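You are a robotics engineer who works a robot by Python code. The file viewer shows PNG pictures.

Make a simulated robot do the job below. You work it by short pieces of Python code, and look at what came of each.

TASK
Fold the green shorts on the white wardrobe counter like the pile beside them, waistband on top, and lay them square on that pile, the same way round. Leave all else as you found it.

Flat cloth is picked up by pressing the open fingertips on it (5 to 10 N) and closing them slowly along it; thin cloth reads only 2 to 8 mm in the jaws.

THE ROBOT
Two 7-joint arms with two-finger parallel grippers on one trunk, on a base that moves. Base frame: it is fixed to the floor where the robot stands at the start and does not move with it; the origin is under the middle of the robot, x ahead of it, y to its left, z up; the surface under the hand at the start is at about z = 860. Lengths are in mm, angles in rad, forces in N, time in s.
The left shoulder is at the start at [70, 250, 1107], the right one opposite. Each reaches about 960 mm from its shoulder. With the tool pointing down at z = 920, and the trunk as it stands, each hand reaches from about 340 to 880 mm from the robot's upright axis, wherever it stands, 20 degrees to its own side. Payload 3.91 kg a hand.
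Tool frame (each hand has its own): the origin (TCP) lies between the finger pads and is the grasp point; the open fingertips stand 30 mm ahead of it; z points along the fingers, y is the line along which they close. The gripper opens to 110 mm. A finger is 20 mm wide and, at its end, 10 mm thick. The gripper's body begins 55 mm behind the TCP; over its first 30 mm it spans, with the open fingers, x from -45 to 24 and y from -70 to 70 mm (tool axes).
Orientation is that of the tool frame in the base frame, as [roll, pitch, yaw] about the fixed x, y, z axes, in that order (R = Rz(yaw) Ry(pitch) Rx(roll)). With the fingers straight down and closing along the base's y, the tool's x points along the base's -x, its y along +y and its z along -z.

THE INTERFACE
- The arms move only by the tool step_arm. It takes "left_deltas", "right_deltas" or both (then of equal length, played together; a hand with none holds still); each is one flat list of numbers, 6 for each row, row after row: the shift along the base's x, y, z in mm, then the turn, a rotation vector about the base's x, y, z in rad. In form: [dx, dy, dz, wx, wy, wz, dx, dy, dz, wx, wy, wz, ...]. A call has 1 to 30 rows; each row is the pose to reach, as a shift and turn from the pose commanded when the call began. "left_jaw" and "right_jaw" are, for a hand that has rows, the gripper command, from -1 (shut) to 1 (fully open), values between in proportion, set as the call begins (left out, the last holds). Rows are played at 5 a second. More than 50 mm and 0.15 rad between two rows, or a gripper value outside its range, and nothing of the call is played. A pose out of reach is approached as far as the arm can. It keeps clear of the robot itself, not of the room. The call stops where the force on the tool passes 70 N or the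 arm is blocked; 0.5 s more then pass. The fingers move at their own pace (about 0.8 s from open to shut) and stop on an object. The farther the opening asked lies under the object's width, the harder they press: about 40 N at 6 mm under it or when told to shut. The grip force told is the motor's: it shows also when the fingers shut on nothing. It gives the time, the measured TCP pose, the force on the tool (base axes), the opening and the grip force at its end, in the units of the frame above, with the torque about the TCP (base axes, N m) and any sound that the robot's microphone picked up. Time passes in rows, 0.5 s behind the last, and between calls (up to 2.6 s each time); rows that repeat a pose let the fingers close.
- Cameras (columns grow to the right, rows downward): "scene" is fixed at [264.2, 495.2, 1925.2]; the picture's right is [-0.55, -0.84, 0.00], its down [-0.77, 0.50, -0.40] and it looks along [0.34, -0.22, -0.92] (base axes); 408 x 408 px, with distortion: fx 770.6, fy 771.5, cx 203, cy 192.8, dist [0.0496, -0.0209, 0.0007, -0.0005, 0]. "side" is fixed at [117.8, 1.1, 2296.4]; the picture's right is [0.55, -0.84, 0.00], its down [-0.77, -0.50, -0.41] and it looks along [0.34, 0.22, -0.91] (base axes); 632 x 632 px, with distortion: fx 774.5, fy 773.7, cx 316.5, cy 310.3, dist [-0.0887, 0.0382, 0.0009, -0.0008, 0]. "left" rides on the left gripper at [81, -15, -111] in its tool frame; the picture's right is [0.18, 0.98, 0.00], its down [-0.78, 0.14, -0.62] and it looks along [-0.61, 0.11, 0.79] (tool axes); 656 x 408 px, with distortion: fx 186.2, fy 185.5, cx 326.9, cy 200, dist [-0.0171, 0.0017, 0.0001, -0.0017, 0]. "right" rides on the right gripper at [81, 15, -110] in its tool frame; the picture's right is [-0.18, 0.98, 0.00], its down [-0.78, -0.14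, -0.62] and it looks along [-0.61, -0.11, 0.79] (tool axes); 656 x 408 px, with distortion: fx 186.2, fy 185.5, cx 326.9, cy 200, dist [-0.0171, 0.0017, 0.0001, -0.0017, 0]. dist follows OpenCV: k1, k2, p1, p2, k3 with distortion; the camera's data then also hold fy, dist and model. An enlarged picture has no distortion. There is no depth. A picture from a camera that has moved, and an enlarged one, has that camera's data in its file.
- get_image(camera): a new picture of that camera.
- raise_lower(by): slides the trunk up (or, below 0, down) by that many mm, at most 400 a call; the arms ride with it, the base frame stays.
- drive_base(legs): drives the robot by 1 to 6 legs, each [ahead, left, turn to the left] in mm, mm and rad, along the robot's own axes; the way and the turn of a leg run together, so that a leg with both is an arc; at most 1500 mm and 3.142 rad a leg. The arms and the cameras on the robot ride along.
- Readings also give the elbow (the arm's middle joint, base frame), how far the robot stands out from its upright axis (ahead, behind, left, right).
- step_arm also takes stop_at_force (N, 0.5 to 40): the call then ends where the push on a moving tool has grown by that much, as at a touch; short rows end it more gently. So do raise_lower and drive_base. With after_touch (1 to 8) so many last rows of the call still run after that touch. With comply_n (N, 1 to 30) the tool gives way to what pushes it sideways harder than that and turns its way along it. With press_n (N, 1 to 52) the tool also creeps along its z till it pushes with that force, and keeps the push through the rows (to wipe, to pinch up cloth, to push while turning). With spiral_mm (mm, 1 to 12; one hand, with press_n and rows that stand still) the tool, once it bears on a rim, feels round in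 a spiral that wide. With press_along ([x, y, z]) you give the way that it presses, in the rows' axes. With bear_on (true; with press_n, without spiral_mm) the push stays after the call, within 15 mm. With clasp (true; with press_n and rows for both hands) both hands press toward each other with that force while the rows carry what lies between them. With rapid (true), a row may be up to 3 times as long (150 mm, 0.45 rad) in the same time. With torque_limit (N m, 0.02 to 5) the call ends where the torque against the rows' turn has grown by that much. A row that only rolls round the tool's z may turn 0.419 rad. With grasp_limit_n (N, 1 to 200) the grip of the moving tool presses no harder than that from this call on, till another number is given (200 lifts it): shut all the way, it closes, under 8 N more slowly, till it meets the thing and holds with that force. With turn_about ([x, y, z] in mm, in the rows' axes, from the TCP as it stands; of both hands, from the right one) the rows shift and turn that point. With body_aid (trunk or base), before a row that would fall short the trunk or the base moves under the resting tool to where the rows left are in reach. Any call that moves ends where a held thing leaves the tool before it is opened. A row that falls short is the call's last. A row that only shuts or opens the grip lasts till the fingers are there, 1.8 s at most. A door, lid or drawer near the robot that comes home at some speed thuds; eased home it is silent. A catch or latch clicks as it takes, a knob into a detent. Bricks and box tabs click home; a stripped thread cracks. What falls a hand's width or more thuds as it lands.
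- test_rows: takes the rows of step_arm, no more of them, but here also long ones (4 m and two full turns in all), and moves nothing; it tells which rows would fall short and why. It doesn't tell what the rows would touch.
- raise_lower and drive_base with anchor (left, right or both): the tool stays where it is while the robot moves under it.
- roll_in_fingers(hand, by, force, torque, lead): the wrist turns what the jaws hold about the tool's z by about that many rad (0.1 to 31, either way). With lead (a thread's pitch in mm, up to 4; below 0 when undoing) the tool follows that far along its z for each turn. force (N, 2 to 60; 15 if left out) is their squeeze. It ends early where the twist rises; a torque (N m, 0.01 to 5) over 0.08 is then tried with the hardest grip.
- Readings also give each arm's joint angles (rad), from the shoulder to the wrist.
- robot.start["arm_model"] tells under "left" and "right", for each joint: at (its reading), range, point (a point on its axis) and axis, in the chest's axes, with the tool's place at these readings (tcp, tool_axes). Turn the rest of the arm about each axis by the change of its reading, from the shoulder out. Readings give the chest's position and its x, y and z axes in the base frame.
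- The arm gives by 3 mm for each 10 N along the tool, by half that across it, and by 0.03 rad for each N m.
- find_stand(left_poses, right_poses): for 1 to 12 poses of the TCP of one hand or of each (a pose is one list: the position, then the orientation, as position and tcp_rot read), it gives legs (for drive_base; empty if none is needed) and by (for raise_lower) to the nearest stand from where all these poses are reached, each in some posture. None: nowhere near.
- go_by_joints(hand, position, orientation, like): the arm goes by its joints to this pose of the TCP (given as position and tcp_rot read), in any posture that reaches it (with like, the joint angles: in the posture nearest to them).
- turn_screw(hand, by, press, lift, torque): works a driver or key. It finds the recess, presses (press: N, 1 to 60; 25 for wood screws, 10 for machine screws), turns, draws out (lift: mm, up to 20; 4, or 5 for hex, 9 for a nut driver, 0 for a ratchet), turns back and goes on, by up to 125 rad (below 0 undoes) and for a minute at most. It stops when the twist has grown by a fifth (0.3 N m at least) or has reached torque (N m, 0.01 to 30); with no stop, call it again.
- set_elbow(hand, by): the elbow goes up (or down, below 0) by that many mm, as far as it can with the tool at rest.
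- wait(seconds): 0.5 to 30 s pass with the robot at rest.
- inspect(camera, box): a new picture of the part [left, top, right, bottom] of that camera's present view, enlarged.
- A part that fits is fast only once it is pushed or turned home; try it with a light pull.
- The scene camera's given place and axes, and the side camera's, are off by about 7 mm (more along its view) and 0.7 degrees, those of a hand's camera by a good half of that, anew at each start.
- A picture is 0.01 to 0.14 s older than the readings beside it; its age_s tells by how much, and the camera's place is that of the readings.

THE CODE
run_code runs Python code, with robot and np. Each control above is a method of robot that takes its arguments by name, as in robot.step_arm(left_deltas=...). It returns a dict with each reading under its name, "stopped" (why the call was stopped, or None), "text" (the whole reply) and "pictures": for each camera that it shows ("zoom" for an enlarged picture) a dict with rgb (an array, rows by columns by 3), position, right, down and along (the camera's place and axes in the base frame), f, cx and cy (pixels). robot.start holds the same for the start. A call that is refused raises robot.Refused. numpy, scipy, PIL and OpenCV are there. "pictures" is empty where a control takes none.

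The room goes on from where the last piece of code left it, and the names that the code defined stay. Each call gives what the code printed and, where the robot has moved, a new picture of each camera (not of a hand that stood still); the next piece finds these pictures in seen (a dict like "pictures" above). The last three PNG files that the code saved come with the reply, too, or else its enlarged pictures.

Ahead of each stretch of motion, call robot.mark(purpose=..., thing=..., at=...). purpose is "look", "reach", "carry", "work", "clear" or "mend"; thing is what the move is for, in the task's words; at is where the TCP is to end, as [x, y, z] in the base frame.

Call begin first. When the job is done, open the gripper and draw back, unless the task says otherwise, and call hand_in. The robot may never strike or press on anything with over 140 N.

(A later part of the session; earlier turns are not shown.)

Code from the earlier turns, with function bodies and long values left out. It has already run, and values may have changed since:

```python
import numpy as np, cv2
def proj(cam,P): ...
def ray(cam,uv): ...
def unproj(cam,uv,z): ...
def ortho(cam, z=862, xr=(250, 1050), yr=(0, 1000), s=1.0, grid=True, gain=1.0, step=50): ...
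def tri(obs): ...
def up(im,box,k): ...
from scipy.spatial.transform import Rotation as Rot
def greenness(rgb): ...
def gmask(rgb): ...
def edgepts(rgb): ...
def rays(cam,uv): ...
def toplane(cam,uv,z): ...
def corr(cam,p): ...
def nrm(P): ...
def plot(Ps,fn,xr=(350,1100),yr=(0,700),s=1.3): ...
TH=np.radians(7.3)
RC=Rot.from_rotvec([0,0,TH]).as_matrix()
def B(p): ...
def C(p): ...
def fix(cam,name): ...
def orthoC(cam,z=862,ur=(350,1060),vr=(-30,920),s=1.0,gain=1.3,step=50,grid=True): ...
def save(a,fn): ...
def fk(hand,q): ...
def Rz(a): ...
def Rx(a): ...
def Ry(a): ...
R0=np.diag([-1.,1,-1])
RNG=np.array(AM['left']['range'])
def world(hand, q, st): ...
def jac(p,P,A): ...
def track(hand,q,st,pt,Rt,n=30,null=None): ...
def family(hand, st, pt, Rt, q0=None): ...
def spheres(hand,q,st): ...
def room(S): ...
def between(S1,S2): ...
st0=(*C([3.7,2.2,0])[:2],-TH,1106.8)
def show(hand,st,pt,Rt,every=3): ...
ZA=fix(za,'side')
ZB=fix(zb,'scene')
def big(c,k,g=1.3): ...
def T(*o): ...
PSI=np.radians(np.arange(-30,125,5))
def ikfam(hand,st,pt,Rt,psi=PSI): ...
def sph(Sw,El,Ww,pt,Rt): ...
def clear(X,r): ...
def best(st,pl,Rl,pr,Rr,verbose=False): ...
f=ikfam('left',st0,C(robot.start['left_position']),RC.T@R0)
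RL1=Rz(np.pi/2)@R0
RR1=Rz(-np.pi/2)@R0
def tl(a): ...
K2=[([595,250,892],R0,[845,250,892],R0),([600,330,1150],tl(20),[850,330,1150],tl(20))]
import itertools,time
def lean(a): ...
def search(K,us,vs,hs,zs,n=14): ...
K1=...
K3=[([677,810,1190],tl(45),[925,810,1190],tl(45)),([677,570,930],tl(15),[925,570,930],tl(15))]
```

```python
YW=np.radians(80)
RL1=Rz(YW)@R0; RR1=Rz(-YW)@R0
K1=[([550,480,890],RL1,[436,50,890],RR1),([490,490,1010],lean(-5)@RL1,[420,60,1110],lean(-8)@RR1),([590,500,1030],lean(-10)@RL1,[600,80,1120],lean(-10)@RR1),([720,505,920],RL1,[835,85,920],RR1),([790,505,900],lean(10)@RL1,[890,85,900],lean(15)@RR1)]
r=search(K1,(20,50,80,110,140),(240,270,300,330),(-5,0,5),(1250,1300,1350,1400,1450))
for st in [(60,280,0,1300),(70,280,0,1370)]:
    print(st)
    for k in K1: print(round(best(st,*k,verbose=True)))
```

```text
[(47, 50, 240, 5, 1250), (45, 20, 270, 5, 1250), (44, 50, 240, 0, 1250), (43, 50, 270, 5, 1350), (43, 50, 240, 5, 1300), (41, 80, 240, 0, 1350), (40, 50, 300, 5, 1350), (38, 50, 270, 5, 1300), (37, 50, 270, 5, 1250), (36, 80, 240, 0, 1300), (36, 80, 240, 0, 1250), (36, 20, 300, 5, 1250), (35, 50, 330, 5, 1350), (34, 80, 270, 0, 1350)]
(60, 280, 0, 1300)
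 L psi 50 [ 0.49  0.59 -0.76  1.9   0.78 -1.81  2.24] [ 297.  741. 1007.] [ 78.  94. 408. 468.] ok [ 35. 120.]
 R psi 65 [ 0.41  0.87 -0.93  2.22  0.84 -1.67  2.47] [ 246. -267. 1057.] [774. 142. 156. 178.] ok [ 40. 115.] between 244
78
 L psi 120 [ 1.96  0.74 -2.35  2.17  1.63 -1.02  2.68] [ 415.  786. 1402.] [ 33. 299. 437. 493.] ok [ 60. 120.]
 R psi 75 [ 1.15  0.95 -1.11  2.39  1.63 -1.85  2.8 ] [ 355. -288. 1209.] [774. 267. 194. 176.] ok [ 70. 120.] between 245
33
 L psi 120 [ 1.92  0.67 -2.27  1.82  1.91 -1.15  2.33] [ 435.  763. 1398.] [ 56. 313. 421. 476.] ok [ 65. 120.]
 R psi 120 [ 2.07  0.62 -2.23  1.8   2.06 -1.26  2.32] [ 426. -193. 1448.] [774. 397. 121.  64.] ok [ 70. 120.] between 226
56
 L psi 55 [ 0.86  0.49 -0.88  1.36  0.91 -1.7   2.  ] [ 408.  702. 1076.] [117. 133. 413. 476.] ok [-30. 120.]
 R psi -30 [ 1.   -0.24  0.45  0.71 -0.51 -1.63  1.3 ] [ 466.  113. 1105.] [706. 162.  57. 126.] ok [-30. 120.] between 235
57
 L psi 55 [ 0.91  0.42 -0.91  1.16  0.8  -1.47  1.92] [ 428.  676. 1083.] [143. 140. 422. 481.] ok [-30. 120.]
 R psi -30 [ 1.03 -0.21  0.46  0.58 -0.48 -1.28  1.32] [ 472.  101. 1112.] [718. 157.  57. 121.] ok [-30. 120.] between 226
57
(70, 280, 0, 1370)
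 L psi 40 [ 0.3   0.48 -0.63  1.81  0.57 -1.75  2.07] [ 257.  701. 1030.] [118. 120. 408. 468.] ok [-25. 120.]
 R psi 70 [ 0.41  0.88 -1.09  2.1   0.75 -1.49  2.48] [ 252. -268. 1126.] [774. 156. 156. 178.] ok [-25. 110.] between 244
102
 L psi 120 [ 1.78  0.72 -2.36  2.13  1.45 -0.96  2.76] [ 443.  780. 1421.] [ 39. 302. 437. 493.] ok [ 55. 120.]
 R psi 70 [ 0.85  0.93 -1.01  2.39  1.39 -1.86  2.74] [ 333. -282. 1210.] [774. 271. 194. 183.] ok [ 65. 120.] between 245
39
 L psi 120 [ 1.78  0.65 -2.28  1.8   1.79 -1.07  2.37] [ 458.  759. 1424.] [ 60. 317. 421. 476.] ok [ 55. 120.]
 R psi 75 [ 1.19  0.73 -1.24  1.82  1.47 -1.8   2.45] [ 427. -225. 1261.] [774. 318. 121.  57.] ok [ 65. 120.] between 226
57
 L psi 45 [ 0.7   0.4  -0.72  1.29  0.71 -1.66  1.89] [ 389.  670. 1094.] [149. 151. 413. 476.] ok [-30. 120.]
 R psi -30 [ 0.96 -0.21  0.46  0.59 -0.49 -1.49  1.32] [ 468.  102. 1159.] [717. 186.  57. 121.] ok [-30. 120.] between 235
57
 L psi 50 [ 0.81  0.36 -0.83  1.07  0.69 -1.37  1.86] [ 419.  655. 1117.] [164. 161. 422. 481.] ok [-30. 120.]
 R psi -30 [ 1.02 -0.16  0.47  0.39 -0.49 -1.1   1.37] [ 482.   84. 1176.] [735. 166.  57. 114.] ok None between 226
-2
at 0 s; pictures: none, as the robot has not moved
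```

```python
def plane_n(cam,a,b):
    n=np.cross(ray(cam,np.array(a)/2),ray(cam,np.array(b)/2)); return n/np.linalg.norm(n)
for ea,eb in[(((765,508),(908,372)),((562,75),(545,0))),(((843,595),(988,465)),((712,52),(718,0)))]:
    d=np.cross(plane_n(ZA,*ea),plane_n(ZB,*eb)); d/=np.linalg.norm(d); print(np.round(C(d*np.sign(d[0])),2))
def clear(X,r):
    arm=slice(0,13); Xa=X[:,arm]; ra=r[arm]
    wall=(877-Xa[...,1]-ra).min(1)
    ctr=(np.hypot(np.maximum(388-Xa[...,0],0),np.maximum(Xa[...,2]-885,0))-ra).min(1)
    rack=(np.sqrt(np.maximum(655-X[...,0],0)**2+np.maximum(X[...,1]+25,0)**2+np.maximum(X[...,2]-1060,0)**2)-r).min(1)
    rack=np.minimum(rack,(np.linalg.norm(X-[666,-33,1051],axis=2)-r-22).min(1))
    obj=np.min([(np.linalg.norm(X-(np.array([680,-127,1090])+t*np.array([220,-100,60])),axis=2)-r-45-30*t).min(1) for t in np.linspace(0,1,6)],axis=0)
    return np.stack([wall,ctr,rack,obj],1)
def worst(st,k):
    s=''
    for h,p,R in(('left',k[0],k[1]),('right',k[2],k[3])):
        f=ikfam(h,st,p,R)
        if f is None: s+=' %s out of reach'%h; continue
        q,Sw,El,Ww=f; X,r=sph(Sw,El,Ww,np.array(p,float),R); c=clear(X,r)
        ok=(np.minimum(q-RNG[:,0],RNG[:,1]-q).min(1)>0.03)&(PSI>=0)&(PSI<1.9)
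        s+=' | %s psi %s q4 %.2f worst %s'%(h,np.degrees(PSI[ok])[[0,-1]].round() if ok.any() else None,q[0,3],c[ok].min(0).round() if ok.any() else None)
    print(s)
K1=[([550,480,890],RL1,[436,50,890],RR1),([490,485,1010],RL1,[420,55,1110],RR1),([590,495,1030],RL1,[600,70,1120],RR1),([670,500,970],RL1,[740,80,1010],RR1),([720,500,920],RL1,[835,80,920],RR1),([790,500,900],lean(10)@RL1,[890,80,900],lean(15)@RR1)]
for st in [(50,200,np.radians(5),1330),(70,170,0,1330),(50,160,np.radians(7),1330),(60,200,np.radians(5),1400)]:
    print(st)
    for k in K1: worst(st,k)
```

```text
[ 0.8  -0.37  0.46]
[ 0.36 -0.24  0.9 ]
(50, 200, np.float64(0.08726646259971647), 1330)
 | left psi [ 15. 105.] q4 1.76 worst [ 68.  82. 408. 483.] | right psi [25. 90.] q4 2.16 worst [815. 109. 156. 169.]
 | left psi [ 55. 105.] q4 2.10 worst [ 26. 187. 436. 501.] | right psi None q4 2.45 worst None
 | left psi [ 50. 105.] q4 1.80 worst [ 55. 162. 420. 485.] | right psi [ 65. 105.] q4 1.91 worst [809. 248. 123. 133.]
 | left psi [ 25. 105.] q4 1.45 worst [101.  98. 408. 478.] | right psi [ 30. 105.] q4 1.34 worst [777. 129.  47.  47.]
 | left psi [  0. 105.] q4 1.17 worst [147.  90. 408. 481.] | right psi [  0. 105.] q4 0.66 worst [761. 172.  21.  44.]
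 | left psi [  0. 105.] q4 0.92 worst [189. 116. 417. 488.] | right psi [  0. 105.] q4 0.51 worst [761. 159.  19.  51.]
(70, 170, 0, 1330)
 | left psi [ 20. 105.] q4 1.88 worst [ 71.  81. 408. 483.] | right psi [25. 85.] q4 2.12 worst [819. 105. 156. 162.]
 | left psi [ 55. 105.] q4 2.21 worst [ 34. 191. 436. 501.] | right psi None q4 2.40 worst None
 | left psi [ 55. 105.] q4 1.93 worst [ 59. 172. 420. 485.] | right psi [ 60. 105.] q4 1.87 worst [808. 227. 123. 120.]
 | left psi [ 35. 105.] q4 1.60 worst [ 99. 101. 408. 478.] | right psi [ 30. 105.] q4 1.29 worst [780. 135.  46.  42.]
 | left psi [  0. 105.] q4 1.34 worst [137.  64. 408. 481.] | right psi [  0. 105.] q4 0.57 worst [764. 182.  24.  44.]
 | left psi [  0. 105.] q4 1.13 worst [170.  83. 417. 488.] | right psi [  0. 105.] q4 0.37 worst [763. 163.  27.  56.]
(50, 160, np.float64(0.12217304763960307), 1330)
 | left psi [ 10. 105.] q4 1.73 worst [ 93.  82. 408. 483.] | right psi [25. 80.] q4 2.14 worst [820. 103. 156. 164.]
 | left psi [ 55. 105.] q4 2.06 worst [ 51. 204. 436. 501.] | right psi None q4 2.43 worst None
 | left psi [ 50. 105.] q4 1.76 worst [ 82. 173. 420. 485.] | right psi [ 65. 105.] q4 1.91 worst [810. 249. 123. 123.]
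 | left psi [ 25. 105.] q4 1.40 worst [129. 108. 408. 478.] | right psi [ 30. 105.] q4 1.34 worst [780. 130.  43.  37.]
 | left psi [  0. 105.] q4 1.10 worst [177. 100. 408. 481.] | right psi [  0. 105.] q4 0.66 worst [764. 171.  14.  33.]
 | left psi [  0. 105.] q4 0.84 worst [223. 130. 417. 488.] | right psi [  0. 105.] q4 0.52 worst [764. 159.  12.  40.]
(60, 200, np.float64(0.08726646259971647), 1400)
 | left psi [  0. 105.] q4 1.66 worst [ 82. 114. 408. 483.] | right psi [ 0. 90.] q4 2.03 worst [798. 134. 156. 172.]
 | left psi [ 40. 105.] q4 2.05 worst [ 32. 203. 436. 501.] | right psi [60. 70.] q4 2.43 worst [828. 229. 204. 219.]
 | left psi [ 40. 105.] q4 1.77 worst [ 60. 182. 420. 485.] | right psi [ 55. 105.] q4 1.92 worst [806. 237. 123. 141.]
 | left psi [  0. 105.] q4 1.39 worst [111. 131. 408. 478.] | right psi [  0. 105.] q4 1.30 worst [762. 146.  52.  65.]
 | left psi [  0. 105.] q4 1.07 worst [163. 146. 408. 481.] | right psi [  0. 105.] q4 0.49 worst [761. 190.  50.  69.]
 | left psi [  0. 105.] q4 0.80 worst [211. 161. 417. 488.] right out of reach
at 0 s; pictures: none, as the robot has not moved
```

```python
LAST=dict(robot.start)
def state(r):
    c=C(r['chest position']); return (c[0],c[1],r['robot x, y, heading'][2]-TH,c[2])
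def Rof(r,h): return RC.T@Rot.from_euler('xyz',r[h+'_tcp_rot']).as_matrix()
def rep(r):
    global LAST
    LAST={**LAST,**r}; r=LAST
    print('t',r['t'],'stopped',r['stopped'],'stand',np.round(state(r),3))
    for h in('left','right'):
        print(h,'tcp',np.round(C(r[h+'_position']),1),'z',np.round(Rof(r,h)[:,2],2),'y',np.round(Rof(r,h)[:,1],2),'F',np.round(C(r[h+'_wrist_force']),1),'w',r[h+'_width'],'g',r[h+'_grasp_force'],'\n    elbow',np.round(C(r[h+'_elbow'])),'q',np.round(r[h+'_joint angles'],2))
def leg(u,v,hd):
    x,y,a=LAST['robot x, y, heading']; d=B([u,v,0])[:2]-[x,y]; th=hd+TH-a
    d=Rz(-a)[:2,:2]@d
    V=np.array([[np.sin(th)/th,-(1-np.cos(th))/th],[(1-np.cos(th))/th,np.sin(th)/th]]) if abs(th)>1e-6 else np.eye(2)
    return [*map(float,np.linalg.solve(V,d)),float(th)]
robot.mark(purpose='reach',thing='green shorts',at=B([550,478,892]).tolist())
r=robot.raise_lower(by=225,anchor='both'); rep(r)
print(leg(45,185,np.radians(6)))
r=robot.drive_base(legs=[leg(45,185,np.radians(6))],anchor='both'); rep(r); print(r['text'])
```

```text
t 3.9 stopped None stand [ 5.0790e+00  1.8700e+00 -1.3100e-01  1.3294e+03]
left tcp [471.3 376.4 989.9] z [-0. -0. -1.] y [ 0.13  0.99 -0.  ] F [-0.2  0.1 -0.1] w 110.0 g 0.0 
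    elbow [ 229.  619. 1329.] q [ 1.7   1.42 -2.14  2.1   1.35 -1.18  0.72]
right tcp [575.8  21.  996.6] z [-0.  0. -1.] y [0.13 0.99 0.  ] F [0.  0.1 0.1] w 110.0 g 0.1 
    elbow [ 426. -315. 1253.] q [ 1.39  0.07 -1.7   1.39  1.41 -1.4   1.34]
[45.16452772967338, 187.0366305879237, 0.23612879051524585]
t 8.5 stopped None stand [5.22970e+01 1.87878e+02 1.12000e-01 1.33120e+03]
left tcp [471.5 377.6 991. ] z [-0.01  0.   -1.  ] y [0.13 0.99 0.  ] F [0.1 0.5 0. ] w 110.0 g 0.0 
    elbow [ 388.  712. 1321.] q [ 1.56  0.67 -2.    2.12  1.33 -1.21  1.26]
right tcp [576.3  22.7 997.3] z [-0.  0. -1.] y [0.12 0.99 0.  ] F [-0.  -0.2  0. ] w 110.0 g 0.0 
    elbow [ 444. -314. 1279.] q [ 1.39  0.87 -1.74  1.98  1.34 -1.34  1.38]
t: 8.5
left_position: [419.7, 434.5, 991.0]
left_tcp_rot: [3.14, -0.007, 3.138]
left_wrist_force: [0.0, 0.5, 0.0]
left_wrist_torque: [-0.06, -0.01, 0.0]
left_width: 110.0
left_grasp_force: 0.0
left_joint angles: [1.564, 0.667, -2.005, 2.119, 1.326, -1.206, 1.26]
left_elbow: [294.1, 755.0, 1321.0]
right_position: [568.7, 95.7, 997.3]
right_tcp_rot: [3.138, -0.002, -3.133]
right_wrist_force: [0.0, -0.2, 0.0]
right_wrist_torque: [0.04, -0.01, -0.02]
right_width: 110.0
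right_grasp_force: 0.0
right_joint angles: [1.389, 0.867, -1.738, 1.979, 1.335, -1.337, 1.377]
right_elbow: [480.0, -255.0, 1279.0]
trunk travel left (down, up): [-766.0, 174.0]
robot x, y, heading: [23.2, 193.3, 0.239]
stands out: [560.0, 290.0, 560.0, 620.0]
chest position: [28.0, 193.0, 1331.2]
chest axes: [[0.9719, 0.2353, -0.0037], [-0.2353, 0.9719, 0.0004], [0.0037, 0.0005, 1.0]]
at 9 s; pictures: scene, side
```

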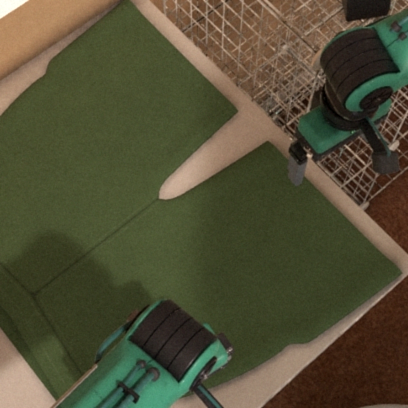

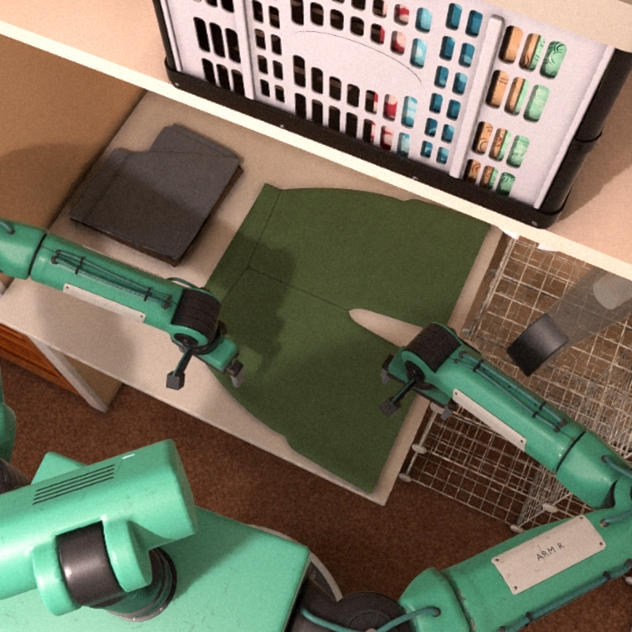

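```python
from scipy.spatial.transform import Slerp
from scipy.interpolate import PchipInterpolator, CubicSpline
def pose(h): return C(LAST[h+'_position']),Rof(LAST,h)
def ease(n,a=0.25):
    t=np.linspace(0,1,401); v=np.minimum(np.minimum(t/a,(1-t)/a),1)+0.08; s=np.r_[0,np.cumsum((v[1:]+v[:-1])/2)]; s/=s[-1]
    return np.interp(np.arange(1,n+1)/n,t,s)
def path(h,wps,n,ts=None,start=None,a=0.25):
    # wps: [(pos,R)] in counter axes; gives the poses of n rows
    p0,Rs=pose(h) if start is None else start
    P=np.array([p0]+[w[0] for w in wps],float); Rr=Rot.from_matrix([Rs]+[w[1] for w in wps])
    ts=np.linspace(0,1,len(P)) if ts is None else np.r_[0,ts]
    s=np.clip(ease(n,a),0,1)
    Q=(PchipInterpolator(ts,P)(s) if len(P)>2 else P[0]+s[:,None]*(P[1]-P[0]))
    return list(zip(Q,Slerp(ts,Rr)(s).as_matrix()))
def rows(h,poses,start=None):
    p0,Rs=pose(h) if start is None else start; o=[]
    for p,R in poses: o+= [*B(p-p0),*B(Rot.from_matrix(R@Rs.T).as_rotvec())]
    a=np.array(o).reshape(-1,6); d=np.diff(np.vstack([np.zeros(6),a]),axis=0)
    assert np.linalg.norm(d[:,:3],axis=1).max()<50 and np.linalg.norm(d[:,3:],axis=1).max()<0.15,(np.linalg.norm(d[:,:3],axis=1).max(),np.linalg.norm(d[:,3:],axis=1).max())
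    return [float(x) for x in o]
def jaw(w): return float(w/55-1)
RL1=Rz(np.radians(82))@R0; RR1=Rz(-np.radians(82))@R0
L=rows('left',path('left',[([535,455,960],Rz(np.radians(55))@R0),([558,484,908],RL1)],16,ts=[.65,1]))
Rr=rows('right',path('right',[([478,48,962],Rz(np.radians(-57))@R0),([443,50,908],RR1)],16,ts=[.65,1]))
print(robot.test_rows(left_deltas=L,right_deltas=Rr)['text'])
robot.mark(purpose='reach',thing='green shorts',at=B([558,484,892]).tolist())
r=robot.step_arm(left_deltas=L,right_deltas=Rr,left_jaw=jaw(60),right_jaw=jaw(60)); rep(r)
```

```text
every row is in reach
t 12.9 stopped None stand [5.18640e+01 1.88437e+02 1.12000e-01 1.33140e+03]
left tcp [557.5 484.4 908.3] z [-0.  0. -1.] y [-0.99  0.14  0.  ] F [0.  0.3 0. ] w 60.1 g 0.0 
    elbow [ 349.  743. 1270.] q [ 1.39  0.78 -1.95  1.76  1.32 -1.11  2.39]
right tcp [442.1  50.3 908.8] z [-0. -0. -1.] y [ 0.99  0.14 -0.  ] F [-0.1  0.1  0.1] w 60.2 g 0.1 
    elbow [ 419. -309. 1192.] q [ 1.06  0.84 -1.74  2.19  0.96 -1.35  2.99]
at 13 s; pictures: scene, right, left, side
```

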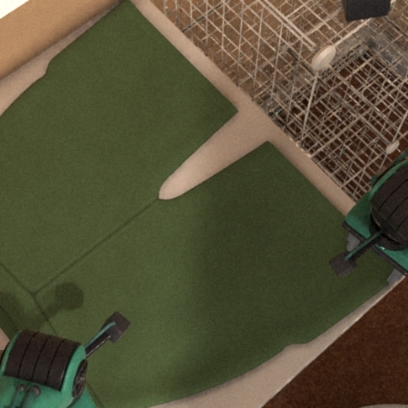

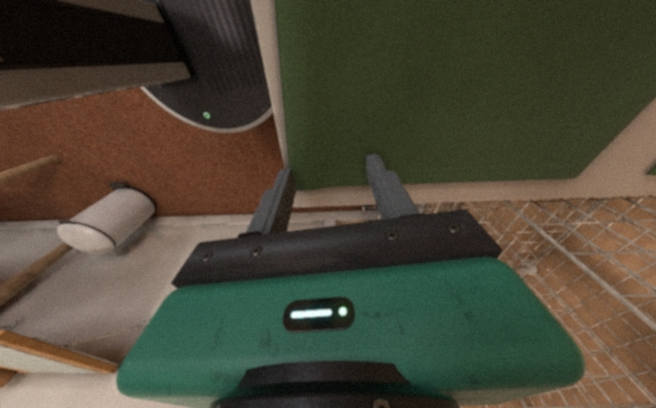

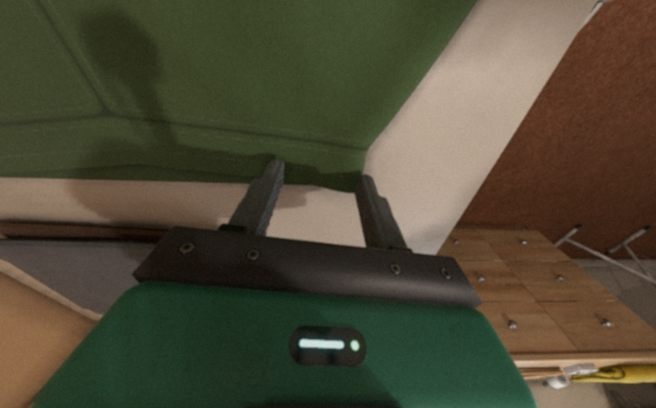

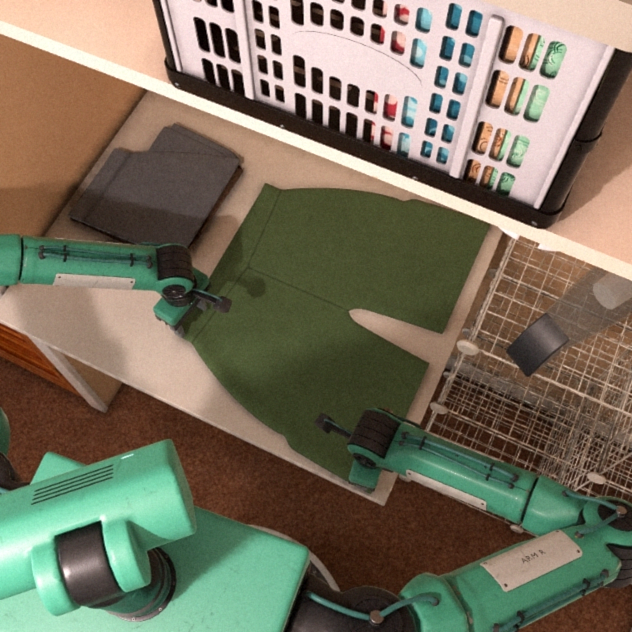

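```python
def tips(h,w=None):
    p,R=pose(h); w=LAST[h+'_width'] if w is None else w; o=[]
    for s in(-1,1): o.append(np.array([p+R@[x,s*y,30] for x,y in[(-10,w/2),(10,w/2),(10,w/2+10),(-10,w/2+10)]]))
    return o
def drawC(im,polys,ur,vr,s,c=(255,0,0)):
    for P in polys:
        cv2.polylines(im,[np.round(np.stack([(vr[1]-P[:,1])*s,(ur[1]-P[:,0])*s],1)).astype(np.int32)],True,c,1)
    return im
ims=[]
for h,box in(('left',[220,90,440,240]),('right',[220,90,440,240])):
    z=fix(robot.inspect(camera=h,box=box)['pictures']['zoom'],h); p,_=pose(h)
    ur=(p[0]-80,p[0]+80); vr=(p[1]-70,p[1]+70)
    ims.append(drawC(orthoC(z,862,ur,vr,4,1.8,10),tips(h),ur,vr,4)[:636,:556])
    im=big(z,1,1.8).copy()
    for P in tips(h): cv2.polylines(im,[np.round(proj(z,B(P))).astype(np.int32)],True,(255,0,0),1)
    save(im,h+'.png')
save(np.hstack(ims),'o.png')
```

```text
at 13 s; pictures: left.png, right.png, o.png
```

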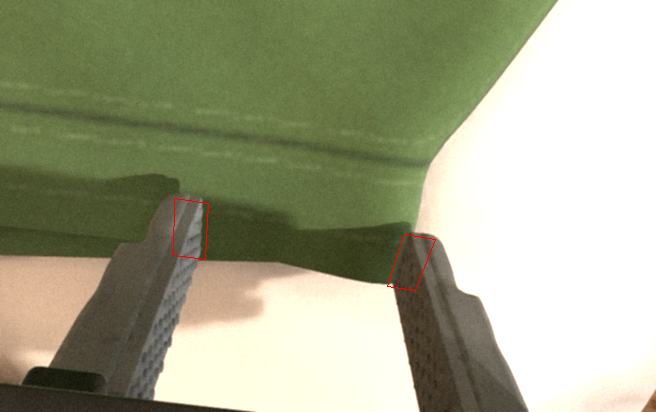

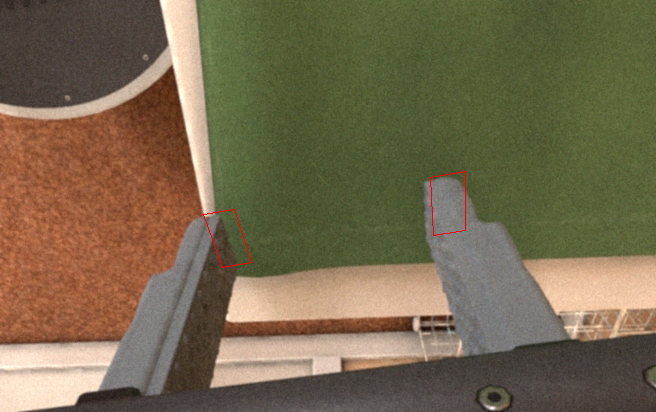

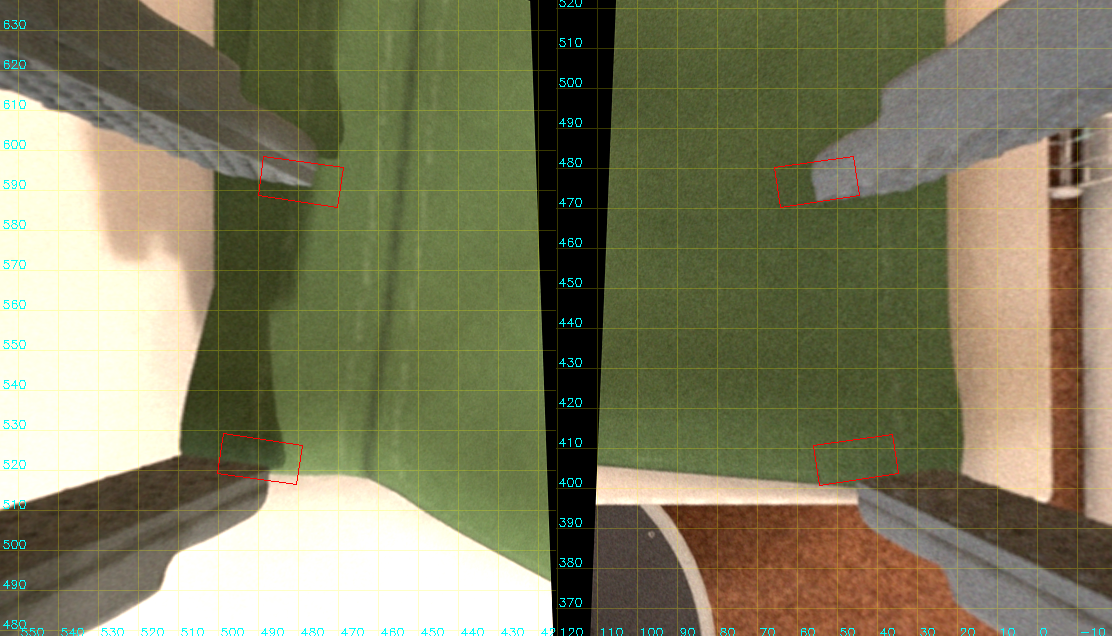

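```python
d=B([4,0,-6]); a=[*map(float,d*.6),0,0,0]; b=[*map(float,d),0,0,0]
r=robot.step_arm(left_deltas=a+b*7,right_deltas=a+b*7,press_n=7); rep(r); print(r['text'][-400:])
```

```text
t 14.6 stopped None stand [5.1058e+01 1.8844e+02 1.1200e-01 1.3316e+03]
left tcp [560.8 484.2 890.7] z [ 0. -0. -1.] y [-0.99  0.14 -0.  ] F [0.3 1.3 7. ] w 60.1 g 0.2 
    elbow [ 352.  737. 1260.] q [ 1.35  0.76 -1.95  1.72  1.3  -1.08  2.38]
right tcp [446.   50.2 892.1] z [ 0.  0. -1.] y [0.99 0.14 0.  ] F [ 0.9 -0.7  7.4] w 60.2 g 0.1 
    elbow [ 417. -306. 1185.] q [ 1.04  0.83 -1.74  2.15  0.94 -1.33  2.98]
50.0, 1184.8]
left joints allow a turn about the tool's z of: [5.411, -0.698]
right joints allow a turn about the tool's z of: [0.873, -6.283]
trunk travel left (down, up): [-766.0, 174.0]
robot x, y, heading: [23.2, 193.2, 0.239]
stands out: [600.0, 290.0, 600.0, 610.0]
chest position: [26.7, 193.4, 1331.6]
chest axes: [[0.9719, 0.2353, -0.0028], [-0.2353, 0.9719, -0.0001], [0.0027, 0.0007, 1.0]]
at 15 s; pictures: scene, right, left, side
```

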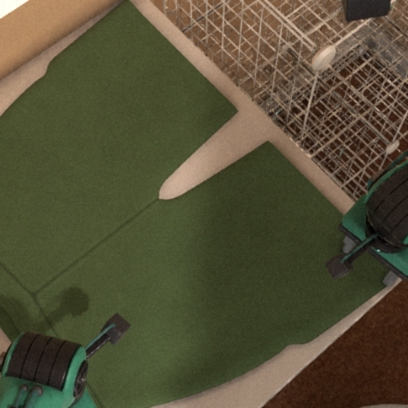

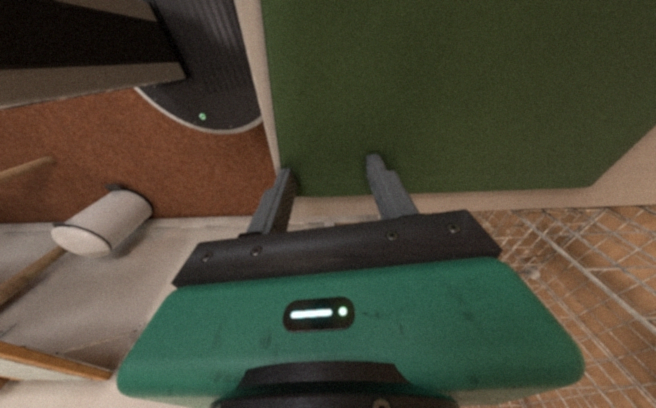

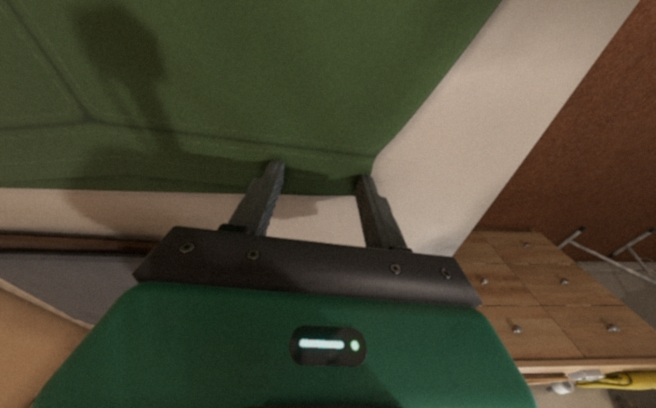

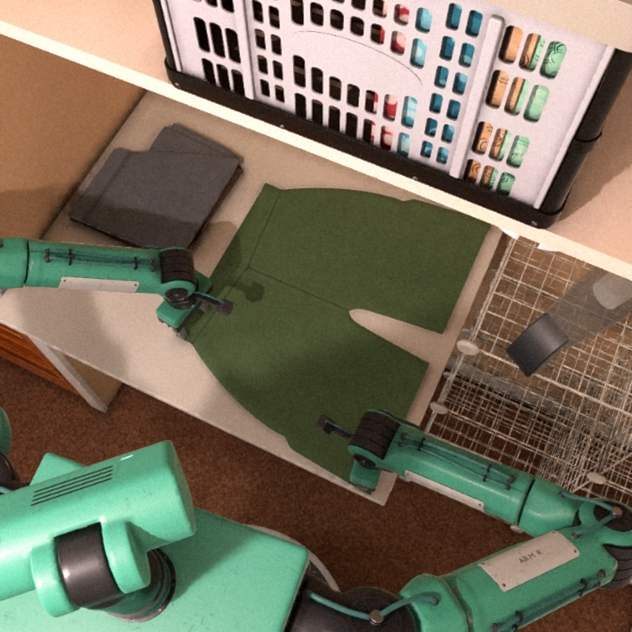

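```python
still=[0.]*6
r=robot.step_arm(left_deltas=still*8,right_deltas=still*8,press_n=7,left_jaw=-1,right_jaw=-1,grasp_limit_n=30); rep(r)
def handzoom(box=(220,70,440,230),g=1.8):
    o=[]
    for h in('left','right'):
        z=robot.inspect(camera=h,box=list(box))['pictures']['zoom']; o.append(big(z,1,g))
    save(np.vstack(o),'hands.png')
handzoom()
```

```text
t 18.3 stopped None stand [5.08590e+01 1.88465e+02 1.12000e-01 1.33150e+03]
left tcp [561.5 482.6 891.2] z [ 0.01 -0.   -1.  ] y [-0.99  0.14 -0.01] F [ 0.1 -2.3  7.1] w 5.6 g 32.1 
    elbow [ 353.  736. 1259.] q [ 1.35  0.76 -1.94  1.73  1.3  -1.09  2.38]
right tcp [446.5  51.2 892.9] z [-0.  0. -1.] y [ 0.99  0.14 -0.  ] F [0.5 2.7 5.7] w 3.7 g 39.8 
    elbow [ 418. -306. 1184.] q [ 1.04  0.83 -1.74  2.15  0.94 -1.32  2.97]
at 18 s; pictures: scene, right, left, side, hands.png
```

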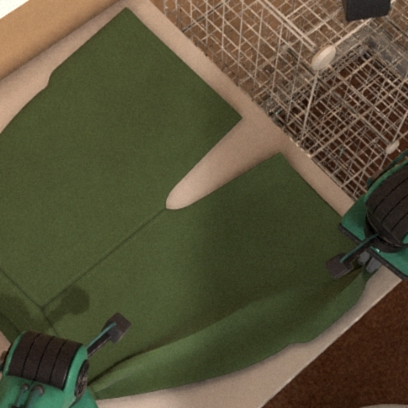

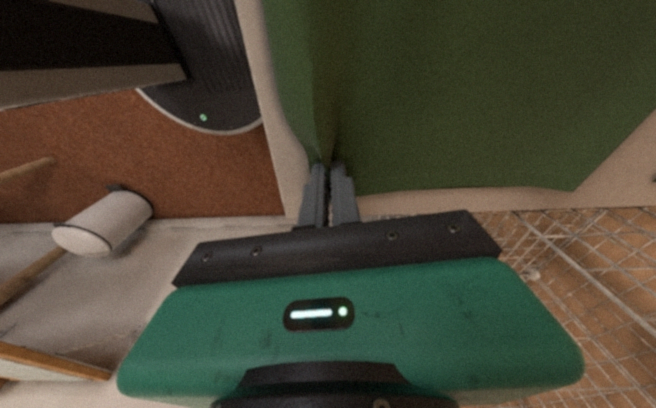

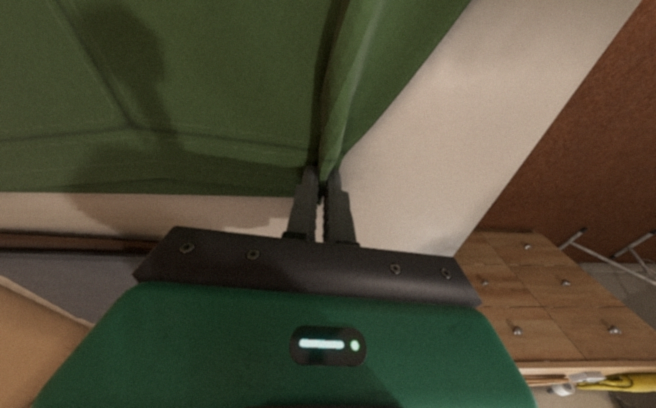

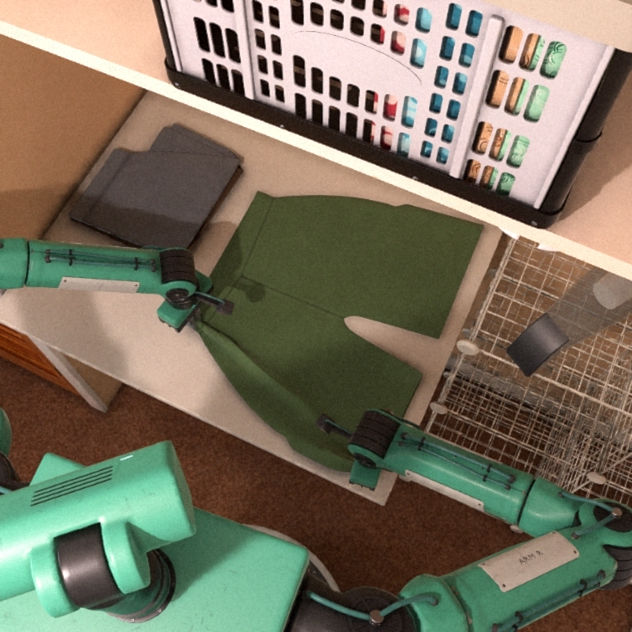

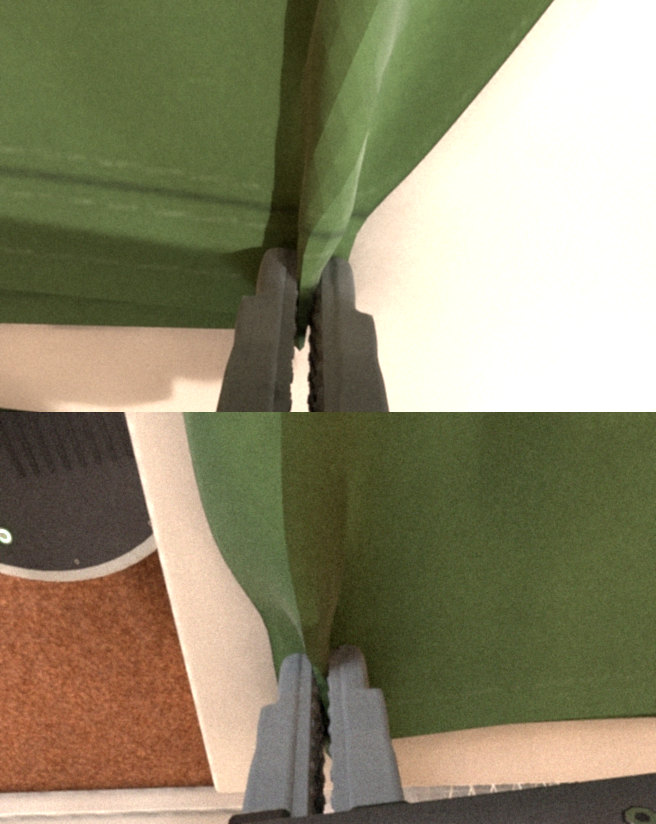

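```python
def yawR(a,ln=0): return lean(ln)@Rz(np.radians(a))@R0
pl=path('left',[([530,484,922],yawR(82)),([468,492,968],yawR(84))],14,ts=[.4,1])
pr=path('right',[([425,59,955],yawR(-77)),([396,67,1056],yawR(-70))],14,ts=[.4,1])
print([round(np.linalg.norm(a[0]-b[0])) for a,b in zip(pl,pr)],np.linalg.norm(pose('left')[0]-pose('right')[0]))
L=rows('left',pl); Rr=rows('right',pr)
t=robot.test_rows(left_deltas=L,right_deltas=Rr); print(t['text'])
worst(state(LAST),(pl[-1][0],pl[-1][1],pr[-1][0],pr[-1][1]))
if t['text'].startswith('every'):
    robot.mark(purpose='work',thing='green shorts',at=B([468,492,968]).tolist())
    r=robot.step_arm(left_deltas=L,right_deltas=Rr); rep(r)
```

```text
[446, 445, 444, 442, 440, 439, 438, 437, 437, 437, 438, 439, 440, 440] 446.4457189849623
every row is in reach
 | left psi [ 45. 105.] q4 2.10 worst [ 29. 169. 444. 512.] | right psi [65. 80.] q4 2.47 worst [817. 191. 200. 201.]
t 21.5 stopped None stand [5.14320e+01 1.88997e+02 1.12000e-01 1.33090e+03]
left tcp [467.4 494.2 964.4] z [-0.01  0.   -1.  ] y [-0.99  0.1   0.01] F [-0.  -1.  -0.1] w 5.3 g 31.1 
    elbow [ 290.  789. 1294.] q [ 1.44  0.98 -1.94  2.1   1.25 -1.21  2.56]
right tcp [ 395.3   66.4 1052.7] z [ 0.  0. -1.] y [0.94 0.34 0.  ] F [ 0.4  1.3 -0.9] w 3.6 g 39.9 
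    elbow [ 447. -301. 1247.] q [ 1.27  0.82 -1.6   2.48  1.25 -1.58  3.  ]
at 22 s; pictures: scene, right, left, side
```

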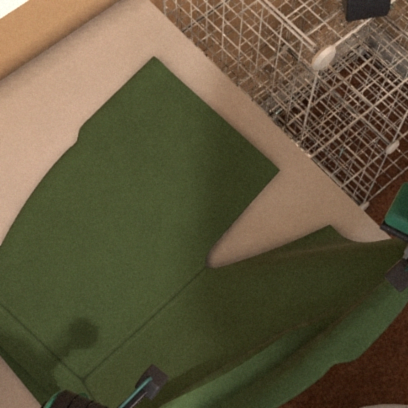

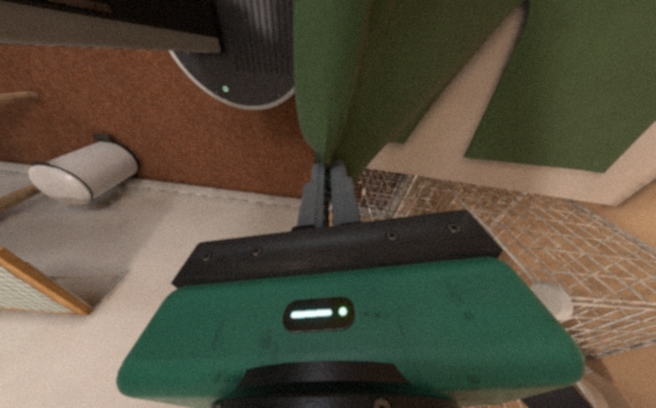

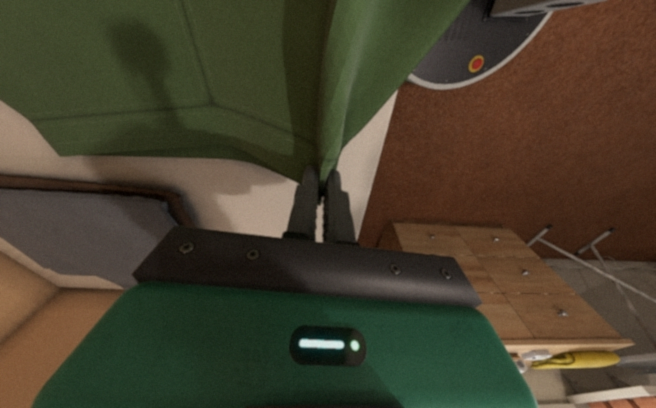

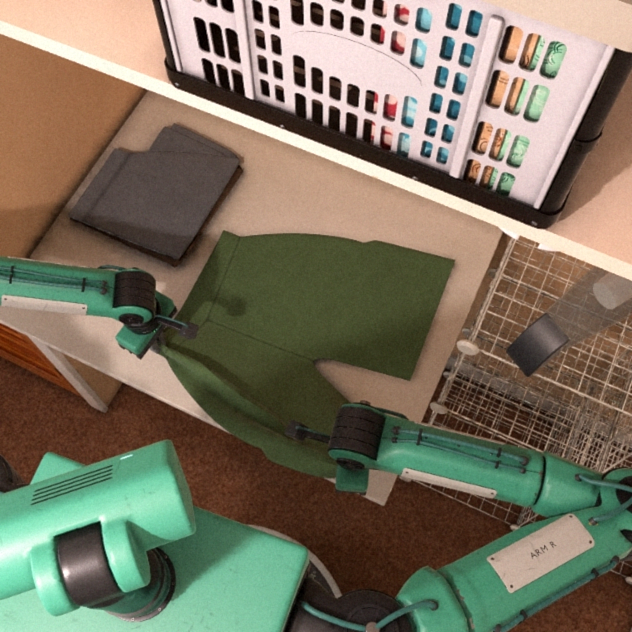

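```python
def topview(fn='top.png',box=(130,170,500,540),z=862,ur=(350,1000),vr=(-30,620),s=1.5,g=1.5):
    zz=fix(robot.inspect(camera='side',box=list(box))['pictures']['zoom'],'side'); im=orthoC(zz,z,ur,vr,s,g)
    drawC(im,tips('left')+tips('right'),ur,vr,s); save(im,fn); return zz
topview()
save(orthoC(fix(seen['scene'],'scene'),862,(350,1000),(-30,620),1.5,1.6),'top2.png')
handzoom((130,0,530,240),1.7)
```

```text
at 22 s; pictures: top.png, top2.png, hands.png
```

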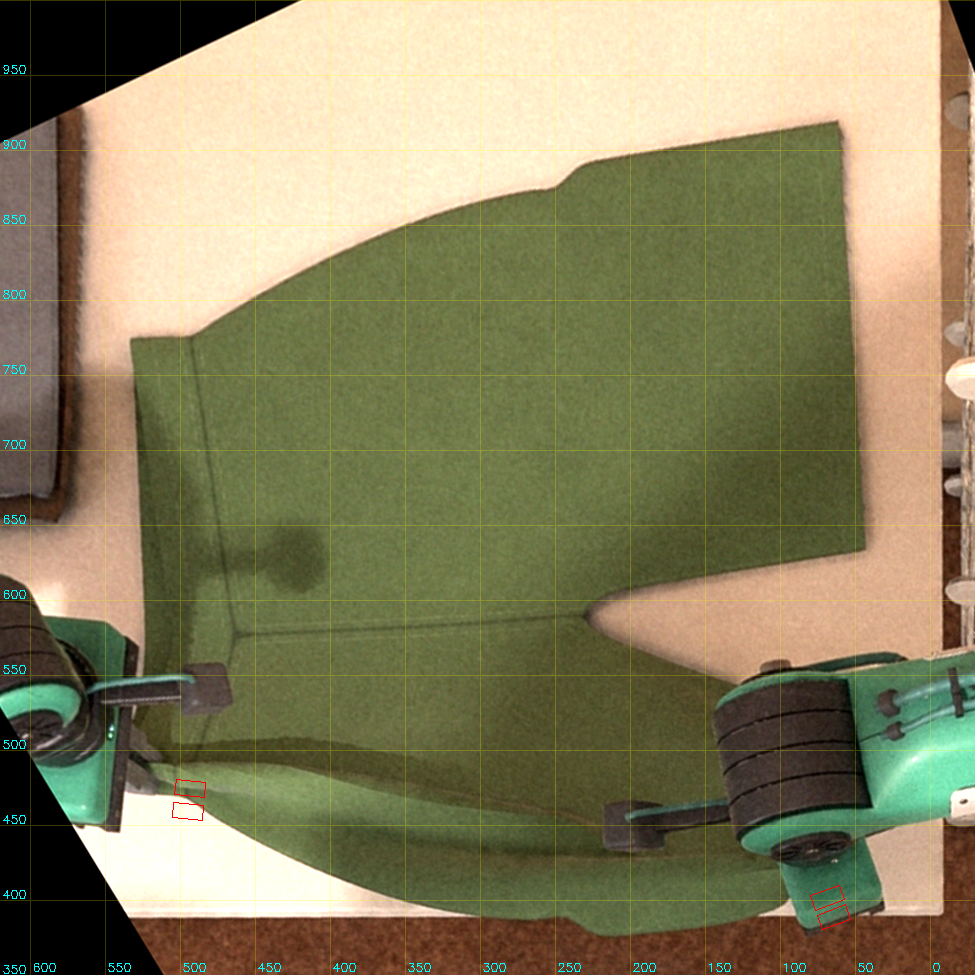

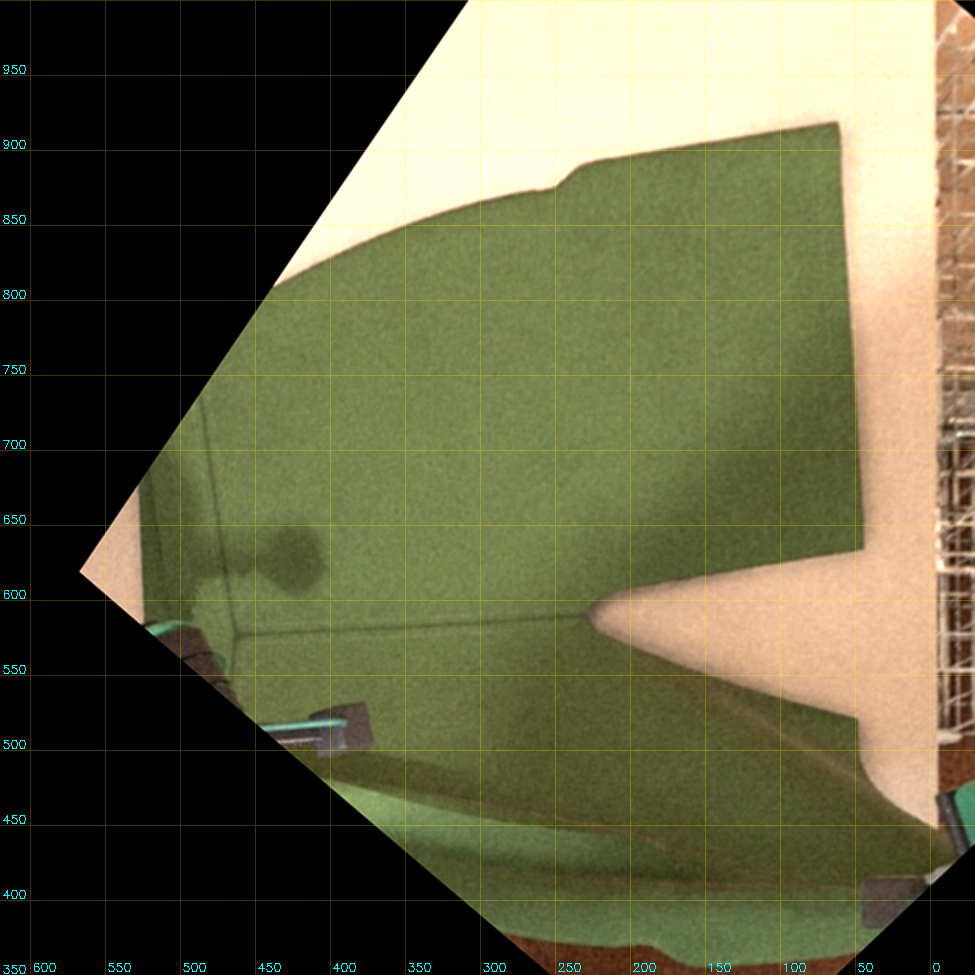

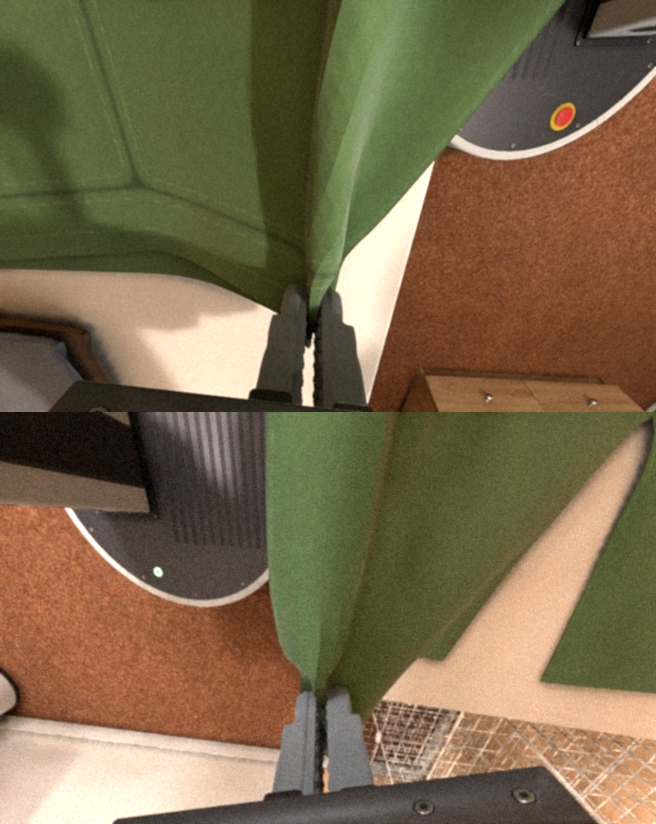

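```python
O=np.array([574,523.]); a3=np.radians(3.2); ew=np.array([np.cos(a3),np.sin(a3)]); es=np.array([np.sin(a3),-np.cos(a3)])
def M(s,w,h,R):  # TCP for fingertips at height h over the material point (s,w) of the far leg
    return np.r_[O+s*es+w*ew,862+h]-30*R[:,2]
RLe=lean(-27)@Rz(np.radians(93))@R0; RRe=lean(-27)@Rz(np.radians(-87))@R0
stn=(state(LAST)[0]+100,state(LAST)[1]+5,state(LAST)[2],1331)
worst(stn,(M(21,129,30,RLe),RLe,M(449,242,30,RRe),RRe))
worst(stn,(M(21,50,95,yawR(90,-12)),yawR(90,-12),M(449,60,190,yawR(-80,-10)),yawR(-80,-10)))
print(best(stn,[612,250,892],R0,[860,262,892],R0,verbose=True))
```

```text
| left psi [ 60. 105.] q4 1.17 worst [144. 161. 428. 498.] | right psi [ 20. 105.] q4 0.58 worst [758. 162.  12.  20.]
 | left psi [ 60. 105.] q4 1.80 worst [ 54. 165. 412. 481.] | right psi [ 65. 105.] q4 1.92 worst [802. 226.  91.  49.]
 L psi 105 [ 1.41  0.25 -2.06  1.74  1.3  -1.08  1.48] [ 564.  571. 1260.] [248. 178. 201. 281.] ok [-15. 120.]
 R psi 120 [ 1.41 -0.05 -2.18  0.74  1.93 -1.06  0.85] [ 631.   30. 1258.] [604. 177. 137. 132.] ok [ 15. 120.] between 88
88.4096221579766
at 22 s; pictures: none, as the robot has not moved
```

```python
robot.mark(purpose='work',thing='green shorts',at=B(M(21,129,30,RLe)).tolist())
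r=robot.drive_base(legs=[[100,0,0]]); rep(r)
Rlm=lean(-14)@Rz(np.radians(89))@R0; Rrm=lean(-12)@Rz(np.radians(-78))@R0
Rlm2=lean(-23)@Rz(np.radians(92))@R0; Rrm2=lean(-22)@Rz(np.radians(-84))@R0
pl=path('left',[(M(21,25,92,Rlm),Rlm),(M(21,78,72,Rlm2),Rlm2),(M(21,119,34,RLe),RLe)],18,ts=[.36,.7,1])
pr=path('right',[(M(449,25,200,Rrm),Rrm),(M(449,150,135,Rrm2),Rrm2),(M(449,232,36,RRe),RRe)],18,ts=[.36,.7,1])
print([round(np.linalg.norm(a[0]+30*a[1][:,2]-b[0]-30*b[1][:,2])) for a,b in zip(pl,pr)])
L=rows('left',pl); Rr=rows('right',pr)
t=robot.test_rows(left_deltas=L,right_deltas=Rr); print(t['text'])
if t['text'].startswith('every'):
    r=robot.step_arm(left_deltas=L,right_deltas=Rr); rep(r)
topview(); handzoom((130,0,530,240),1.7)
```

```text
t 23.1 stopped None stand [1.47404e+02 1.99185e+02 1.10000e-01 1.33100e+03]
left tcp [562.9 504.8 966.5] z [-0.  0. -1.] y [-0.99  0.1   0.  ] F [-0.6 -1.3 -0.2] w 5.4 g 30.9 
    elbow [ 388.  800. 1294.] q [ 1.44  0.98 -1.94  2.11  1.25 -1.21  2.56]
right tcp [ 490.8   76.8 1054.3] z [ 0. -0. -1.] y [0.94 0.34 0.  ] F [-0.2  0.7 -0.5] w 3.6 g 40.0 
    elbow [ 547. -290. 1247.] q [ 1.28  0.82 -1.6   2.49  1.25 -1.58  3.  ]
[443, 442, 442, 441, 441, 441, 441, 442, 441, 440, 439, 439, 439, 440, 441, 442, 442, 443]
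every row is in reach
t 27.2 stopped None stand [1.52938e+02 1.99887e+02 1.10000e-01 1.33000e+03]
left tcp [711.2 508.2 921.3] z [-0.45  0.   -0.89] y [-0.89 -0.05  0.45] F [ 0.6 -1.7 -0.4] w 5.3 g 30.5 
    elbow [ 508.  684. 1254.] q [ 1.37  0.55 -1.87  1.24  1.79 -1.52  2.17]
right tcp [847.7  88.4 923.3] z [-0.45  0.01 -0.89] y [ 0.89  0.05 -0.45] F [-1.1  2.1  0.2] w 3.7 g 39.9 
    elbow [ 620.  -89. 1202.] q [ 1.23  0.27 -1.54  0.72  1.65 -1.68  2.07]
at 27 s; pictures: scene, right, left, side, top.png, hands.png
```

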